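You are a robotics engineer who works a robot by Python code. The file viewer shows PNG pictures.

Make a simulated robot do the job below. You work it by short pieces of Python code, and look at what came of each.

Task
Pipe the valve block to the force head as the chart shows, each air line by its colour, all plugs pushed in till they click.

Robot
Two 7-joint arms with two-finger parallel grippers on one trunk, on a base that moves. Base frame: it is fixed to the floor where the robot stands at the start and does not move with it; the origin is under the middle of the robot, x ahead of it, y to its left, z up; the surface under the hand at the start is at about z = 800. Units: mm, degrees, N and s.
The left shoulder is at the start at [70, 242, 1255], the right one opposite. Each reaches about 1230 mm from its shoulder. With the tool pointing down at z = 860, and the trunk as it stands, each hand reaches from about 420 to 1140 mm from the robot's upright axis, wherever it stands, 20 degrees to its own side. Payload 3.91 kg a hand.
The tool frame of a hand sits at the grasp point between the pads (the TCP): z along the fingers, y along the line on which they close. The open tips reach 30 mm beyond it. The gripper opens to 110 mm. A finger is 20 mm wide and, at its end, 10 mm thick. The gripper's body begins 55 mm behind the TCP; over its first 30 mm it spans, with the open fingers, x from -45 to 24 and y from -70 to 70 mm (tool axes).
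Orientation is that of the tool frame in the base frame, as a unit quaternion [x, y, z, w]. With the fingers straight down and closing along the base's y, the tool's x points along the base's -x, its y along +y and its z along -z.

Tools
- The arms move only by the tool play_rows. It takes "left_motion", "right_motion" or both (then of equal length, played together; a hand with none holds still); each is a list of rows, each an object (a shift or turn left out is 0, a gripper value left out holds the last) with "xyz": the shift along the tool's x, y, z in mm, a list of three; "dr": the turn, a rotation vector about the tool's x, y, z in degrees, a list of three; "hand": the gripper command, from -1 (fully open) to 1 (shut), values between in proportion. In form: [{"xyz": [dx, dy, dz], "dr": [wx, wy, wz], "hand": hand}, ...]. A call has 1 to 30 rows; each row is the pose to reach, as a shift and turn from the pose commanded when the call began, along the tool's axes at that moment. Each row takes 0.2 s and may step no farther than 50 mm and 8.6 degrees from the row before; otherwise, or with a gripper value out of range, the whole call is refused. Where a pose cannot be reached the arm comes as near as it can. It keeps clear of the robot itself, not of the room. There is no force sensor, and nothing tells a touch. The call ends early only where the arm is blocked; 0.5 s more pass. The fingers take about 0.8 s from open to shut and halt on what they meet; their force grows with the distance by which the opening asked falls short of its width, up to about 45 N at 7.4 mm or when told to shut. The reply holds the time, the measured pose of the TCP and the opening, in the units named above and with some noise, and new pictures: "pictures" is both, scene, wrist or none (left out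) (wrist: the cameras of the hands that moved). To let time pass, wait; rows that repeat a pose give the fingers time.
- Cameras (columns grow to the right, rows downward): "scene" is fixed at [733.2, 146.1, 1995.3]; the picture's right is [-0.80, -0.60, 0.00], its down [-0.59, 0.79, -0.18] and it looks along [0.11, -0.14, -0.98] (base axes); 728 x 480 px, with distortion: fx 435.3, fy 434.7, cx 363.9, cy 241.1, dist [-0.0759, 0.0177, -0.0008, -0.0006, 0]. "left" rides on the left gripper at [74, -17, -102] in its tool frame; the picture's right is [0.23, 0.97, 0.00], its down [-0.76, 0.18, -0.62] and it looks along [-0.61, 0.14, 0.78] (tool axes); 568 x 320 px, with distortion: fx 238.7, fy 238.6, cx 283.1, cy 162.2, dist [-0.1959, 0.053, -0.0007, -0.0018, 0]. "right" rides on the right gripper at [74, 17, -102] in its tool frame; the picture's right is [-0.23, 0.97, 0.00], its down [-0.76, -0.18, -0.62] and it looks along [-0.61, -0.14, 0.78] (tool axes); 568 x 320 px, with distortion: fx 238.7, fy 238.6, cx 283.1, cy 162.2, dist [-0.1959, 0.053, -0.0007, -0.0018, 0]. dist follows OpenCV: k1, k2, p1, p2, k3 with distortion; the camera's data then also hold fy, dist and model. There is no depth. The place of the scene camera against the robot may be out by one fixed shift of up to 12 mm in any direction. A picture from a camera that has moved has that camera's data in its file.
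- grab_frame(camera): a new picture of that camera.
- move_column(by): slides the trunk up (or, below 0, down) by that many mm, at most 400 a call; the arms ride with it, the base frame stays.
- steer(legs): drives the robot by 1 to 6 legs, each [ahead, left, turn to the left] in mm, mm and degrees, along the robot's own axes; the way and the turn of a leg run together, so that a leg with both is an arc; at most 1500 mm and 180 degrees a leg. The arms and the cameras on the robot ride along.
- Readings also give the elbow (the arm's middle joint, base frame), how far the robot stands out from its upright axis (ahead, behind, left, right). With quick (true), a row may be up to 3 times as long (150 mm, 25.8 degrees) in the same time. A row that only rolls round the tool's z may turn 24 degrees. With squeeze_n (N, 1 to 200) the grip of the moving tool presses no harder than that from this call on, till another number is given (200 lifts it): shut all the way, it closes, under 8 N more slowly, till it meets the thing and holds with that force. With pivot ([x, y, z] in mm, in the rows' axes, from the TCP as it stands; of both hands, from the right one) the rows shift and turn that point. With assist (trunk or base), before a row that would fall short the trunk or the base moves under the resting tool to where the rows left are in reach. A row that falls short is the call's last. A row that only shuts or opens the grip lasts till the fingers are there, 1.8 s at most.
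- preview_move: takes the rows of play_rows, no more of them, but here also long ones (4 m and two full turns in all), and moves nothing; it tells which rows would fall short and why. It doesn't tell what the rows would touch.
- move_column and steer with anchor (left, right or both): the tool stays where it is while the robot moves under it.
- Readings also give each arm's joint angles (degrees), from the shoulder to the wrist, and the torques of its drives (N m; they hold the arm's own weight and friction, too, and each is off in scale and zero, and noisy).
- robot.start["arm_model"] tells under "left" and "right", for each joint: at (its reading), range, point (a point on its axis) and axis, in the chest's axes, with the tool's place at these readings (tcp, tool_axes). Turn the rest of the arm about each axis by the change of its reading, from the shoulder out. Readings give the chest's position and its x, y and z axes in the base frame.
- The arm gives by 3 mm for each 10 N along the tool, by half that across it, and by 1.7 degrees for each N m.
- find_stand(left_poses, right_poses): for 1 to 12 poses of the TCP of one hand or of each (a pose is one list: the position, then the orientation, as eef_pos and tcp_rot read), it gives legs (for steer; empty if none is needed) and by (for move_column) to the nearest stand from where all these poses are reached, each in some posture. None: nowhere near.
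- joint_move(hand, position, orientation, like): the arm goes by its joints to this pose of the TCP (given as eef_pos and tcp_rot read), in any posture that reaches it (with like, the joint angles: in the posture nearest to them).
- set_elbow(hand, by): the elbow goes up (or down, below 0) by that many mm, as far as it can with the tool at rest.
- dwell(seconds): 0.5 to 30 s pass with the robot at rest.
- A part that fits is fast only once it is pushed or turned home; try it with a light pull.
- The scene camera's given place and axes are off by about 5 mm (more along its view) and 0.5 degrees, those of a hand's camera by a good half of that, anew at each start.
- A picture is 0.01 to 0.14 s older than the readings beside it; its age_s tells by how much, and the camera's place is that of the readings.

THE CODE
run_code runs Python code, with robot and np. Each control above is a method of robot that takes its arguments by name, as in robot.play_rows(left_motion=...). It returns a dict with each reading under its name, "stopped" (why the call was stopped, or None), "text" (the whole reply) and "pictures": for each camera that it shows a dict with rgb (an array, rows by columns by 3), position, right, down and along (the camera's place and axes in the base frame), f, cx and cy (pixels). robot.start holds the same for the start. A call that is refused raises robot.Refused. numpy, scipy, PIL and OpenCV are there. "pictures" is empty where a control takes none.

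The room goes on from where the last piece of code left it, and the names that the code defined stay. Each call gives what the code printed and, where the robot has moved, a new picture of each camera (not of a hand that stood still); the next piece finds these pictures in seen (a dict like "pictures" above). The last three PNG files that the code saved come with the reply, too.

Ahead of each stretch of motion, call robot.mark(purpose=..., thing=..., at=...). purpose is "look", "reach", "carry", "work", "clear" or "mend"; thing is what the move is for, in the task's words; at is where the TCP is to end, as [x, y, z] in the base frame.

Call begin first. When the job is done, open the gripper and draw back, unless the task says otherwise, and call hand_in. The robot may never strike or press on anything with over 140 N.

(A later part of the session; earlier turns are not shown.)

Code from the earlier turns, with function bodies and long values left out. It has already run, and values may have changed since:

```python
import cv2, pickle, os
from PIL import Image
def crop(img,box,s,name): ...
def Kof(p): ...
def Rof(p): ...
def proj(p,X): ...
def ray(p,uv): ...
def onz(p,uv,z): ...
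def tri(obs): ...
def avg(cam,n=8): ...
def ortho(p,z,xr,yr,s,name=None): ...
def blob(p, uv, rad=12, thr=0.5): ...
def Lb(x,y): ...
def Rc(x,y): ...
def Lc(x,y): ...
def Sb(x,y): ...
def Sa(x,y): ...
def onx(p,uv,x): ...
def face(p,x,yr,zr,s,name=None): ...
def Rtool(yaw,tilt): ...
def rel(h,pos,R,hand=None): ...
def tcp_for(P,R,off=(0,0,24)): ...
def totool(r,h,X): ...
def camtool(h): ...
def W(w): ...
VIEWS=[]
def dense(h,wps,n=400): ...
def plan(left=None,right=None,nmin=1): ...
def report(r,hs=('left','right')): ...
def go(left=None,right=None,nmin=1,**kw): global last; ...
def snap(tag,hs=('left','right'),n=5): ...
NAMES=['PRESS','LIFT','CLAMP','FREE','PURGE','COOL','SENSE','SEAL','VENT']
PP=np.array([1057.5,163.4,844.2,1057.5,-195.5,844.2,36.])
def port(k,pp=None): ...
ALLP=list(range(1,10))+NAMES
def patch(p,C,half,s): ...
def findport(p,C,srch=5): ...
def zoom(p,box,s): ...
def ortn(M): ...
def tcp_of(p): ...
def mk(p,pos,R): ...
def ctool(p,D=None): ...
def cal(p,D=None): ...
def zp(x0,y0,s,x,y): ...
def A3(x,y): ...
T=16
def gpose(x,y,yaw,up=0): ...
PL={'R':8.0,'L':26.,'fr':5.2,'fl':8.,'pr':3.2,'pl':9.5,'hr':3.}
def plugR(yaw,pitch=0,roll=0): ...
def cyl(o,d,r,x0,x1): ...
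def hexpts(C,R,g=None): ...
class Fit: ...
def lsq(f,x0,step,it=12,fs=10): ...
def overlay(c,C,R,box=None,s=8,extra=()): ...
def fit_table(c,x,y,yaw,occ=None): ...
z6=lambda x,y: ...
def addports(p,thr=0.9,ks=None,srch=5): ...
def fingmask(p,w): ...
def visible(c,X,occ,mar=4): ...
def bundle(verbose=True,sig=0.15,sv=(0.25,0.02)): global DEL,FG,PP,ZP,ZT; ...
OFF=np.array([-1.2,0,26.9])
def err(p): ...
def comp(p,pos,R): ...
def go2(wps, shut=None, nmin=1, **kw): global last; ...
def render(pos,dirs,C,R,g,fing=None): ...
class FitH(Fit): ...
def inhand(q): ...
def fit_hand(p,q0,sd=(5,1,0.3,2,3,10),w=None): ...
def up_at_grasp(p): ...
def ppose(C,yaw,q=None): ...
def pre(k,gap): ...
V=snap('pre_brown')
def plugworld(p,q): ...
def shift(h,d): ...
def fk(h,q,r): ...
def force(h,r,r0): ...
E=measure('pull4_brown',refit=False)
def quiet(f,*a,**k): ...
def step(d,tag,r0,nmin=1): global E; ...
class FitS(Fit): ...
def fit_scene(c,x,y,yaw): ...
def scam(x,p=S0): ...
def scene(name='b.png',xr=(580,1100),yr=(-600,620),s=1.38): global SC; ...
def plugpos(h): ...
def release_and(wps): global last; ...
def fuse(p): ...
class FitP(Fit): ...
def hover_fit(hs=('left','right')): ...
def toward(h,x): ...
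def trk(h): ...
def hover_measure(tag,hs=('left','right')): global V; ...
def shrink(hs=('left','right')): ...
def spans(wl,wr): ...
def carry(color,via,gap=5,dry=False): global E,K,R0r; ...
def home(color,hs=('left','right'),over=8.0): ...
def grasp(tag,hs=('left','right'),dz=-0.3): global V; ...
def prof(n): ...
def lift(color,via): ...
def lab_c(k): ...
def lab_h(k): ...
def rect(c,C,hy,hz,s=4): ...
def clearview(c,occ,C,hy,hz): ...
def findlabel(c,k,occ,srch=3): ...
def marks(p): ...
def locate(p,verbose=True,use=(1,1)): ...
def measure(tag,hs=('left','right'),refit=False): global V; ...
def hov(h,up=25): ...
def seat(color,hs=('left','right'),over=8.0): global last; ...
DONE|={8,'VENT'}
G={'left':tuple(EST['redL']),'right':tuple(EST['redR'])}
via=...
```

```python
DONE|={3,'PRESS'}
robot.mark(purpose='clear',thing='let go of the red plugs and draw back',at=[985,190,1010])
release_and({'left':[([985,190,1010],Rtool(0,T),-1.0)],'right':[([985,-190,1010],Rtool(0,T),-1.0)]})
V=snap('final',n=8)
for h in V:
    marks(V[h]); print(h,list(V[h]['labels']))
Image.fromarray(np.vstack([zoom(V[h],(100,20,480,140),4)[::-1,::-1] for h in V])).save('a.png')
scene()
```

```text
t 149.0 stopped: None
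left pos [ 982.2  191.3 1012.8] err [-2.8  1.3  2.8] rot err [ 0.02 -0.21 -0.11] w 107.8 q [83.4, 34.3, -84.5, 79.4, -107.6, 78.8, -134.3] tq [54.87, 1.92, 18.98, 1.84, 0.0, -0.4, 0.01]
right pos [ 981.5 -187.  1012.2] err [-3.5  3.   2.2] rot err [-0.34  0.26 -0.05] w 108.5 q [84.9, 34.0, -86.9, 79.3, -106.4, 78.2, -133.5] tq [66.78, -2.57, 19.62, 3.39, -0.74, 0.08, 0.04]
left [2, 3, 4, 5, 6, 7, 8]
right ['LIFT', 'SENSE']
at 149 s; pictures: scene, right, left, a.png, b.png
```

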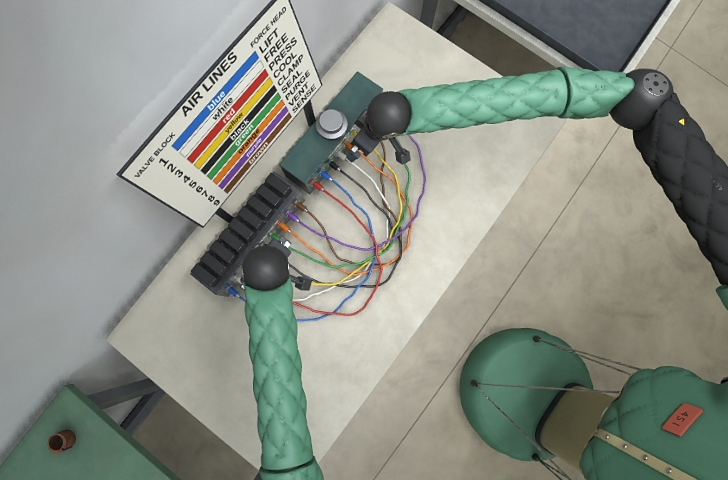

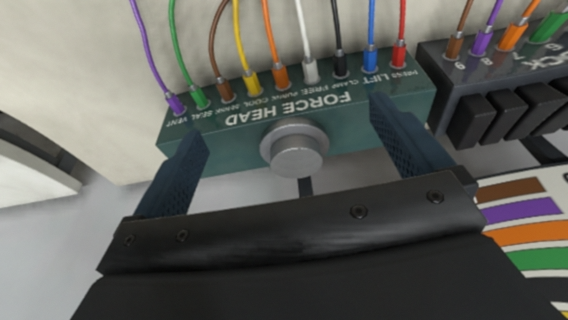

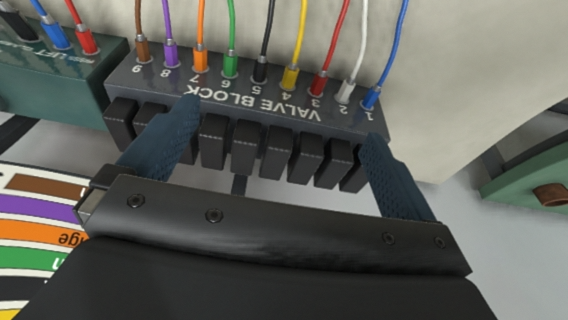

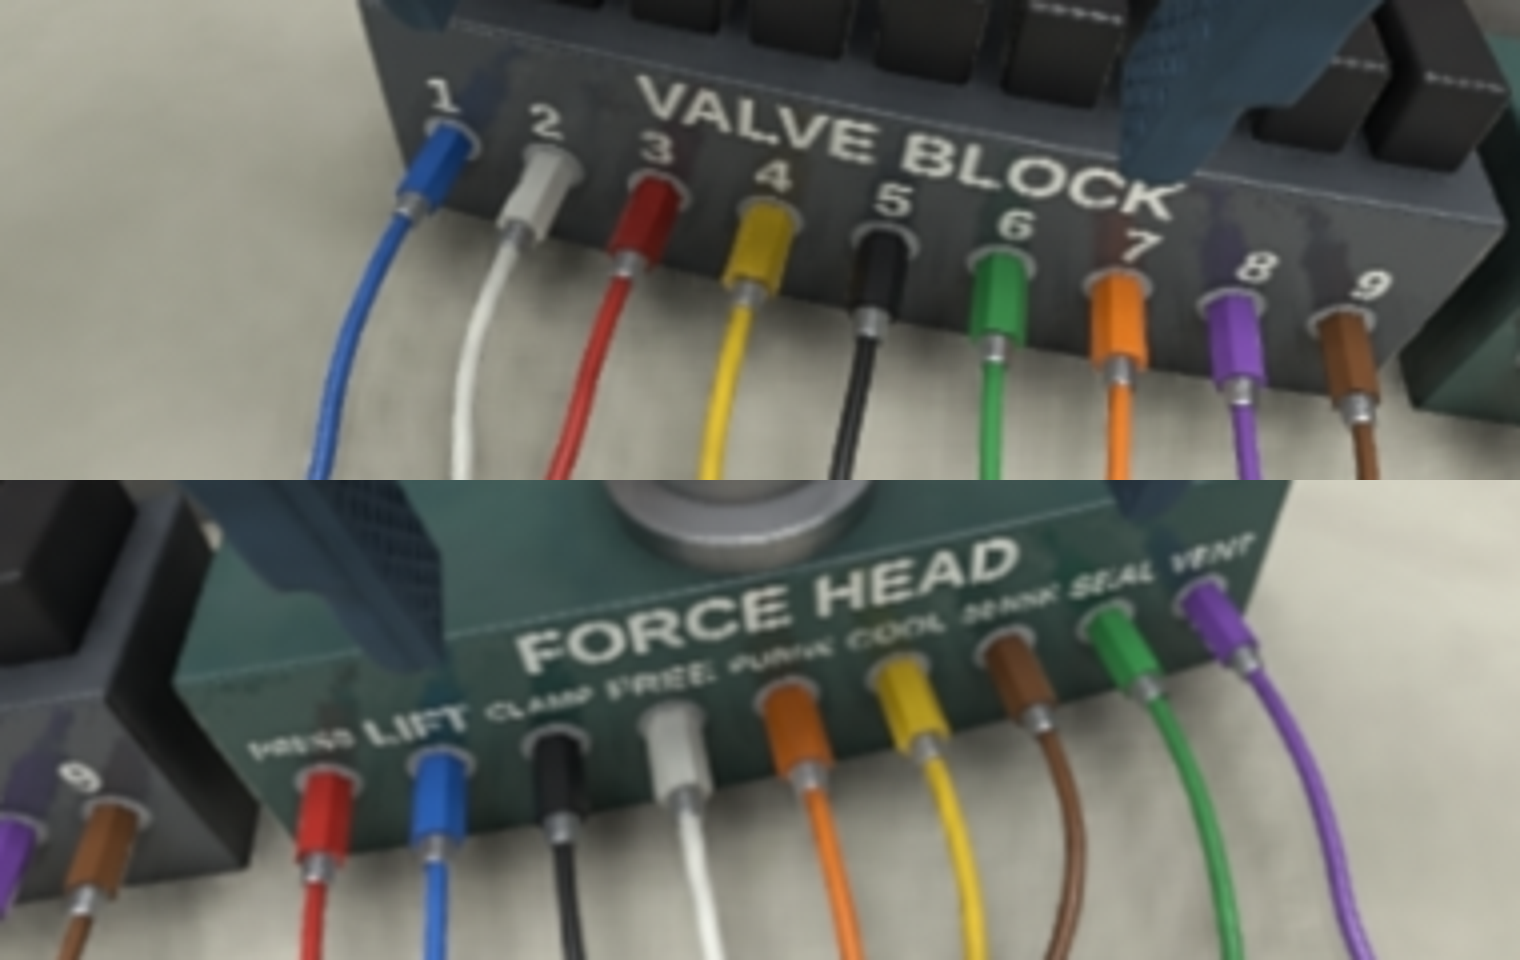

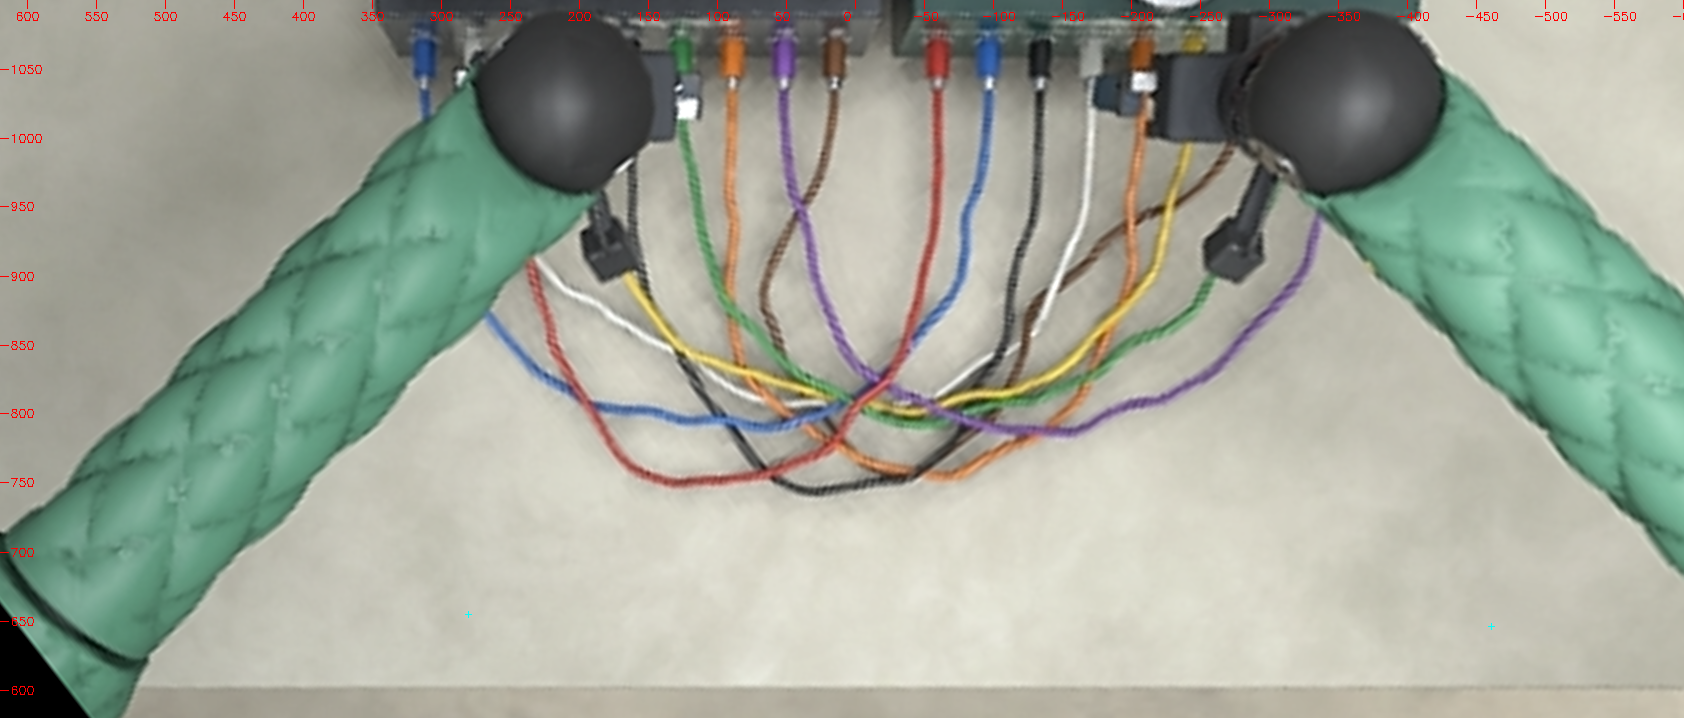

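```python
def gapfit(p,k):
    c=locate(p,False)[2]; P=port(k); F=FitP(c,P-[PL['L']/2,0,0],plugR(0),None,5,6)
    g=dict(PL,R=7.85,L=25.6)
    f=lambda q:np.r_[F.res(P+[0,q[0],q[1]],q[2],plugR(q[3],q[4],q[5]),g),np.repeat(np.array([q[0]/.6,q[1]/.6,q[3]/2,q[4]/2,q[5]/8])*8,6)]
    q,e=lsq(f,[0,0,0.5,0,0,0],[.25,.25,.3,1,1,3],it=15); return q,e
for h,ks in (('left',range(1,10)),('right',NAMES)):
    for k in ks:
        q,e=gapfit(V[h],k); print(k,'gap %.2f'%q[2],'yaw,pitch',q[3:5].round(1),'rms %.1f'%e)
def topview(p,yr,s=5):
    c=locate(p,False)[2]; im=ortho(c,PP[2]+6.7,(1010,1075),yr,s); v=int((1075-PP[0])*s); im[v,::6]=(0,255,255); v=int((1075-PP[0]+25.8)*s); im[v,::6]=(0,255,255); return im
Image.fromarray(np.vstack([topview(V['left'],(0,330)),topview(V['right'],(-360,-30))])).save('a.png')
```

```text
1 gap 0.85 yaw,pitch [-0.5  1.2] rms 6.8
2 gap 1.18 yaw,pitch [ 0.3 -0.9] rms 5.5
3 gap 0.90 yaw,pitch [-0.3  0.9] rms 5.8
4 gap 0.94 yaw,pitch [0.3 0.1] rms 6.2
5 gap 0.33 yaw,pitch [0.9 0.8] rms 6.5
6 gap 0.85 yaw,pitch [0.4 0.6] rms 7.1
7 gap 0.73 yaw,pitch [-0.1  0.3] rms 7.4
8 gap 0.75 yaw,pitch [-0.   0.6] rms 7.9
9 gap 0.30 yaw,pitch [0.  0.5] rms 7.6
PRESS gap 0.99 yaw,pitch [-0.3 -0.1] rms 7.5
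LIFT gap 0.91 yaw,pitch [-0.4  0. ] rms 6.4
CLAMP gap 0.72 yaw,pitch [0.1 1.1] rms 5.2
FREE gap 0.76 yaw,pitch [ 0.1 -0.2] rms 5.7
PURGE gap 1.36 yaw,pitch [0.4 0.1] rms 6.0
COOL gap 1.35 yaw,pitch [-0.1 -0.6] rms 6.7
SENSE gap 0.86 yaw,pitch [-0.9  0.5] rms 6.3
SEAL gap 0.89 yaw,pitch [0.  0.1] rms 7.6
VENT gap 0.45 yaw,pitch [0.4 0.4] rms 8.6
at 149 s; pictures: a.png
```

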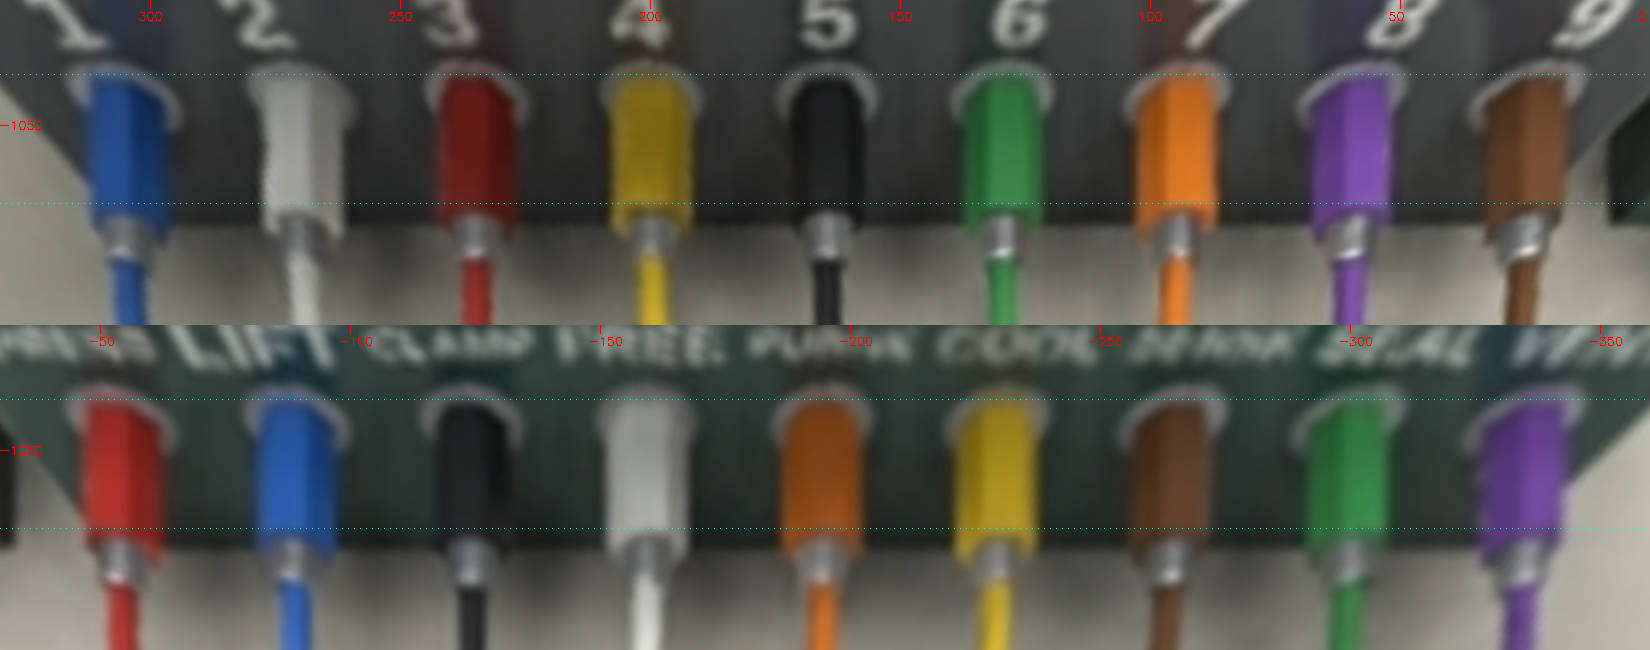

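```python
def rgbface(c,C,hy,z0,z1,s=10):
    Y,Z=np.meshgrid(C[1]-np.arange(-hy*s,hy*s+1)/s,C[2]+np.arange(z1*s,z0*s-1,-1)/s)
    uv=proj(c,np.c_[np.full(Y.size,C[0]),Y.ravel(),Z.ravel()]).astype(np.float32)
    return cv2.remap(c['rgb'].astype(np.float32),uv[:,0].reshape(Y.shape),uv[:,1].reshape(Y.shape),cv2.INTER_CUBIC)
pv=[]
for p in VIEWS:
    if p['tag']=='push':
        if 'labels' not in p: p['labels']={}
        pos,R,c=locate(p,False); y=(pos+R.apply(OFF))[1]; k=min(ALLP,key=lambda k:abs(port(k)[1]-y)); pv.append((k,c,p['read']['t']))
rowsim=[[],[],[],[]]
for j,ks in enumerate((list(range(1,10)),NAMES)):
    for k in ks:
        own=[v for v in pv if v[0]==k][-1]
        later=[v for v in pv if v[2]>own[2] and 30<abs(port(v[0])[1]-port(k)[1])<120 and not(abs(abs(port(v[0])[1]-port(k)[1])-36)<3 and (port(k)[1]-port(v[0])[1])*(1 if v[1]['h']=='left' else -1)>0)]
        for i,v in enumerate((own,later[-1] if later else None)):
            if v is None: im=np.zeros((151,181,3))
            else:
                im=rgbface(v[1],port(k),9,-1,14); im=im/np.percentile(im,99)*230
            im=im.clip(0,255).astype(np.uint8).copy()
            for z in(10.5,6.7): im[int((14-z)*10),::5]=(0,255,255)
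            cv2.putText(im,str(k),(2,12),0,0.45,(255,255,255),1); rowsim[2*j+i].append(im)
Image.fromarray(np.vstack([np.hstack(r) for r in rowsim])).save('a.png')
```

```text
at 149 s; pictures: a.png
```

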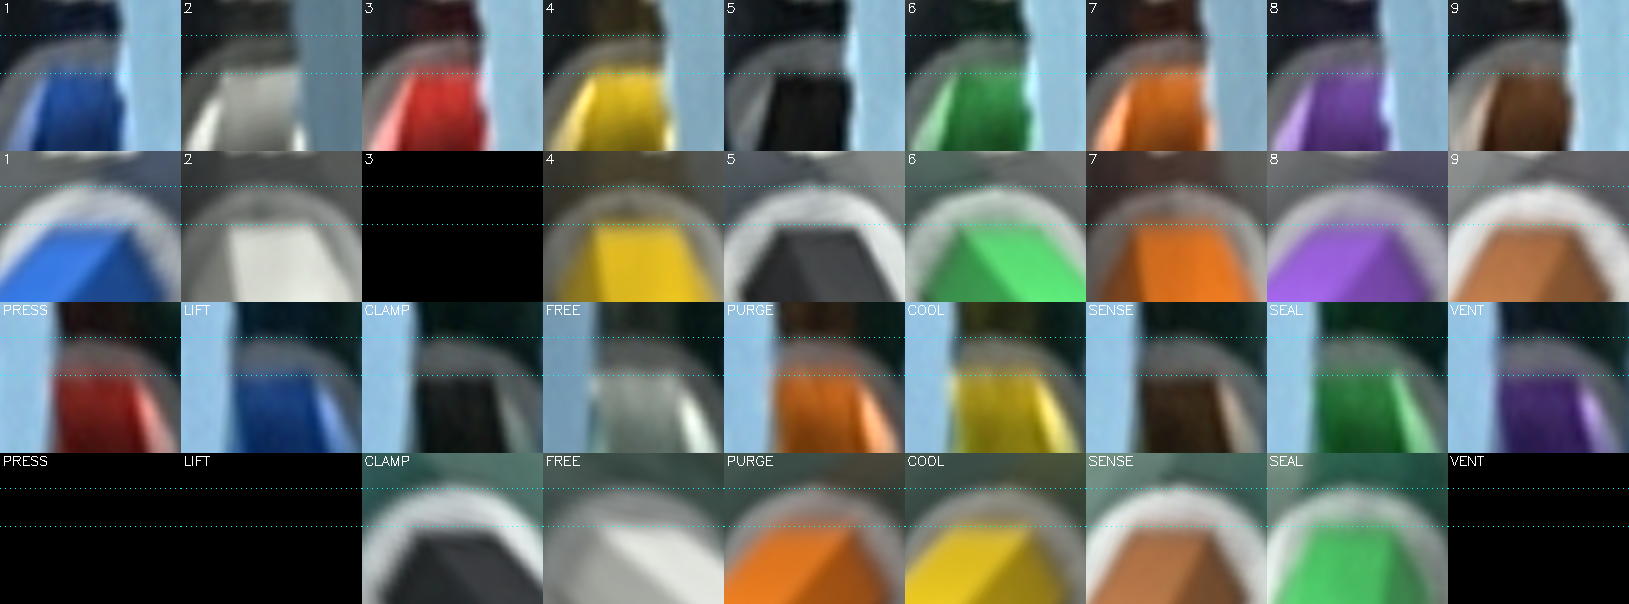

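```python
robot.mark(purpose='clear',thing='draw the hands back from the valve block and force head',at=[800,240,1060])
go(left=[([800,240,1060],Rtool(0,T),-1.0)],right=[([800,-260,1060],Rtool(0,T),-1.0)])
scene()
```

```text
t 150.8 stopped: None
left pos [ 795.3  240.  1062.8] err [-4.7  0.   2.8] rot err [ 0.   -0.21  0.  ] w 107.8 q [85.0, 51.6, -83.6, 109.8, -106.3, 84.3, -121.9] tq [43.62, 2.13, 19.86, 2.03, 0.18, -0.1, -0.16]
right pos [ 797.5 -256.6 1060.3] err [-2.5  3.4  0.3] rot err [0.   0.26 0.  ] w 108.5 q [85.8, 52.8, -85.0, 109.1, -105.4, 83.3, -123.3] tq [52.29, -2.16, 19.64, 1.64, -0.6, 0.06, 0.17]
at 151 s; pictures: scene, right, left, b.png
```

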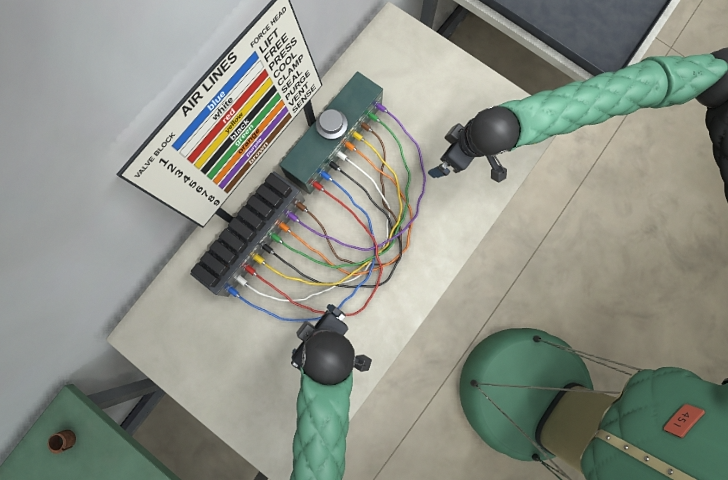

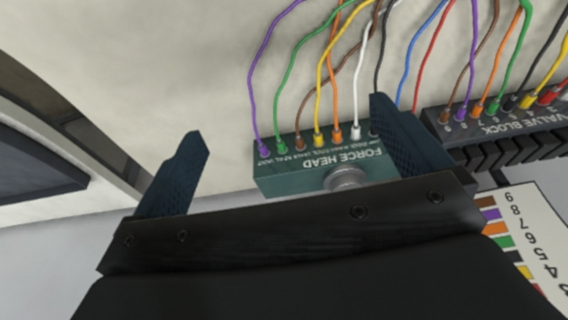

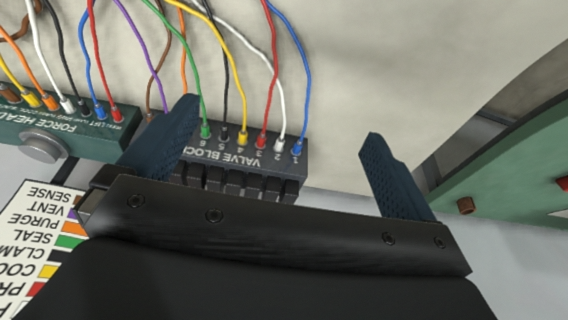

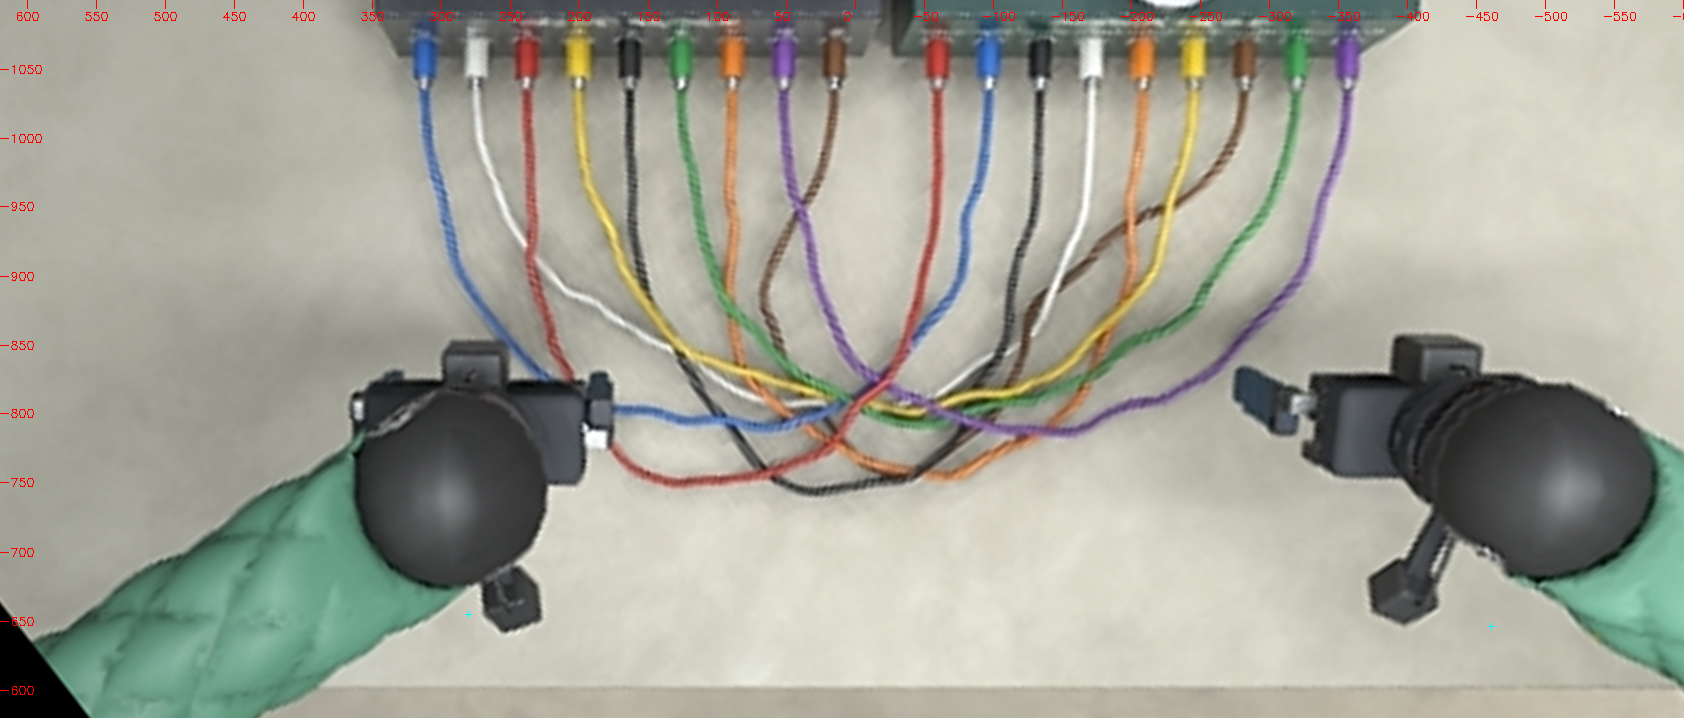

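Request:
hand_in()

```text
Handed in.
```

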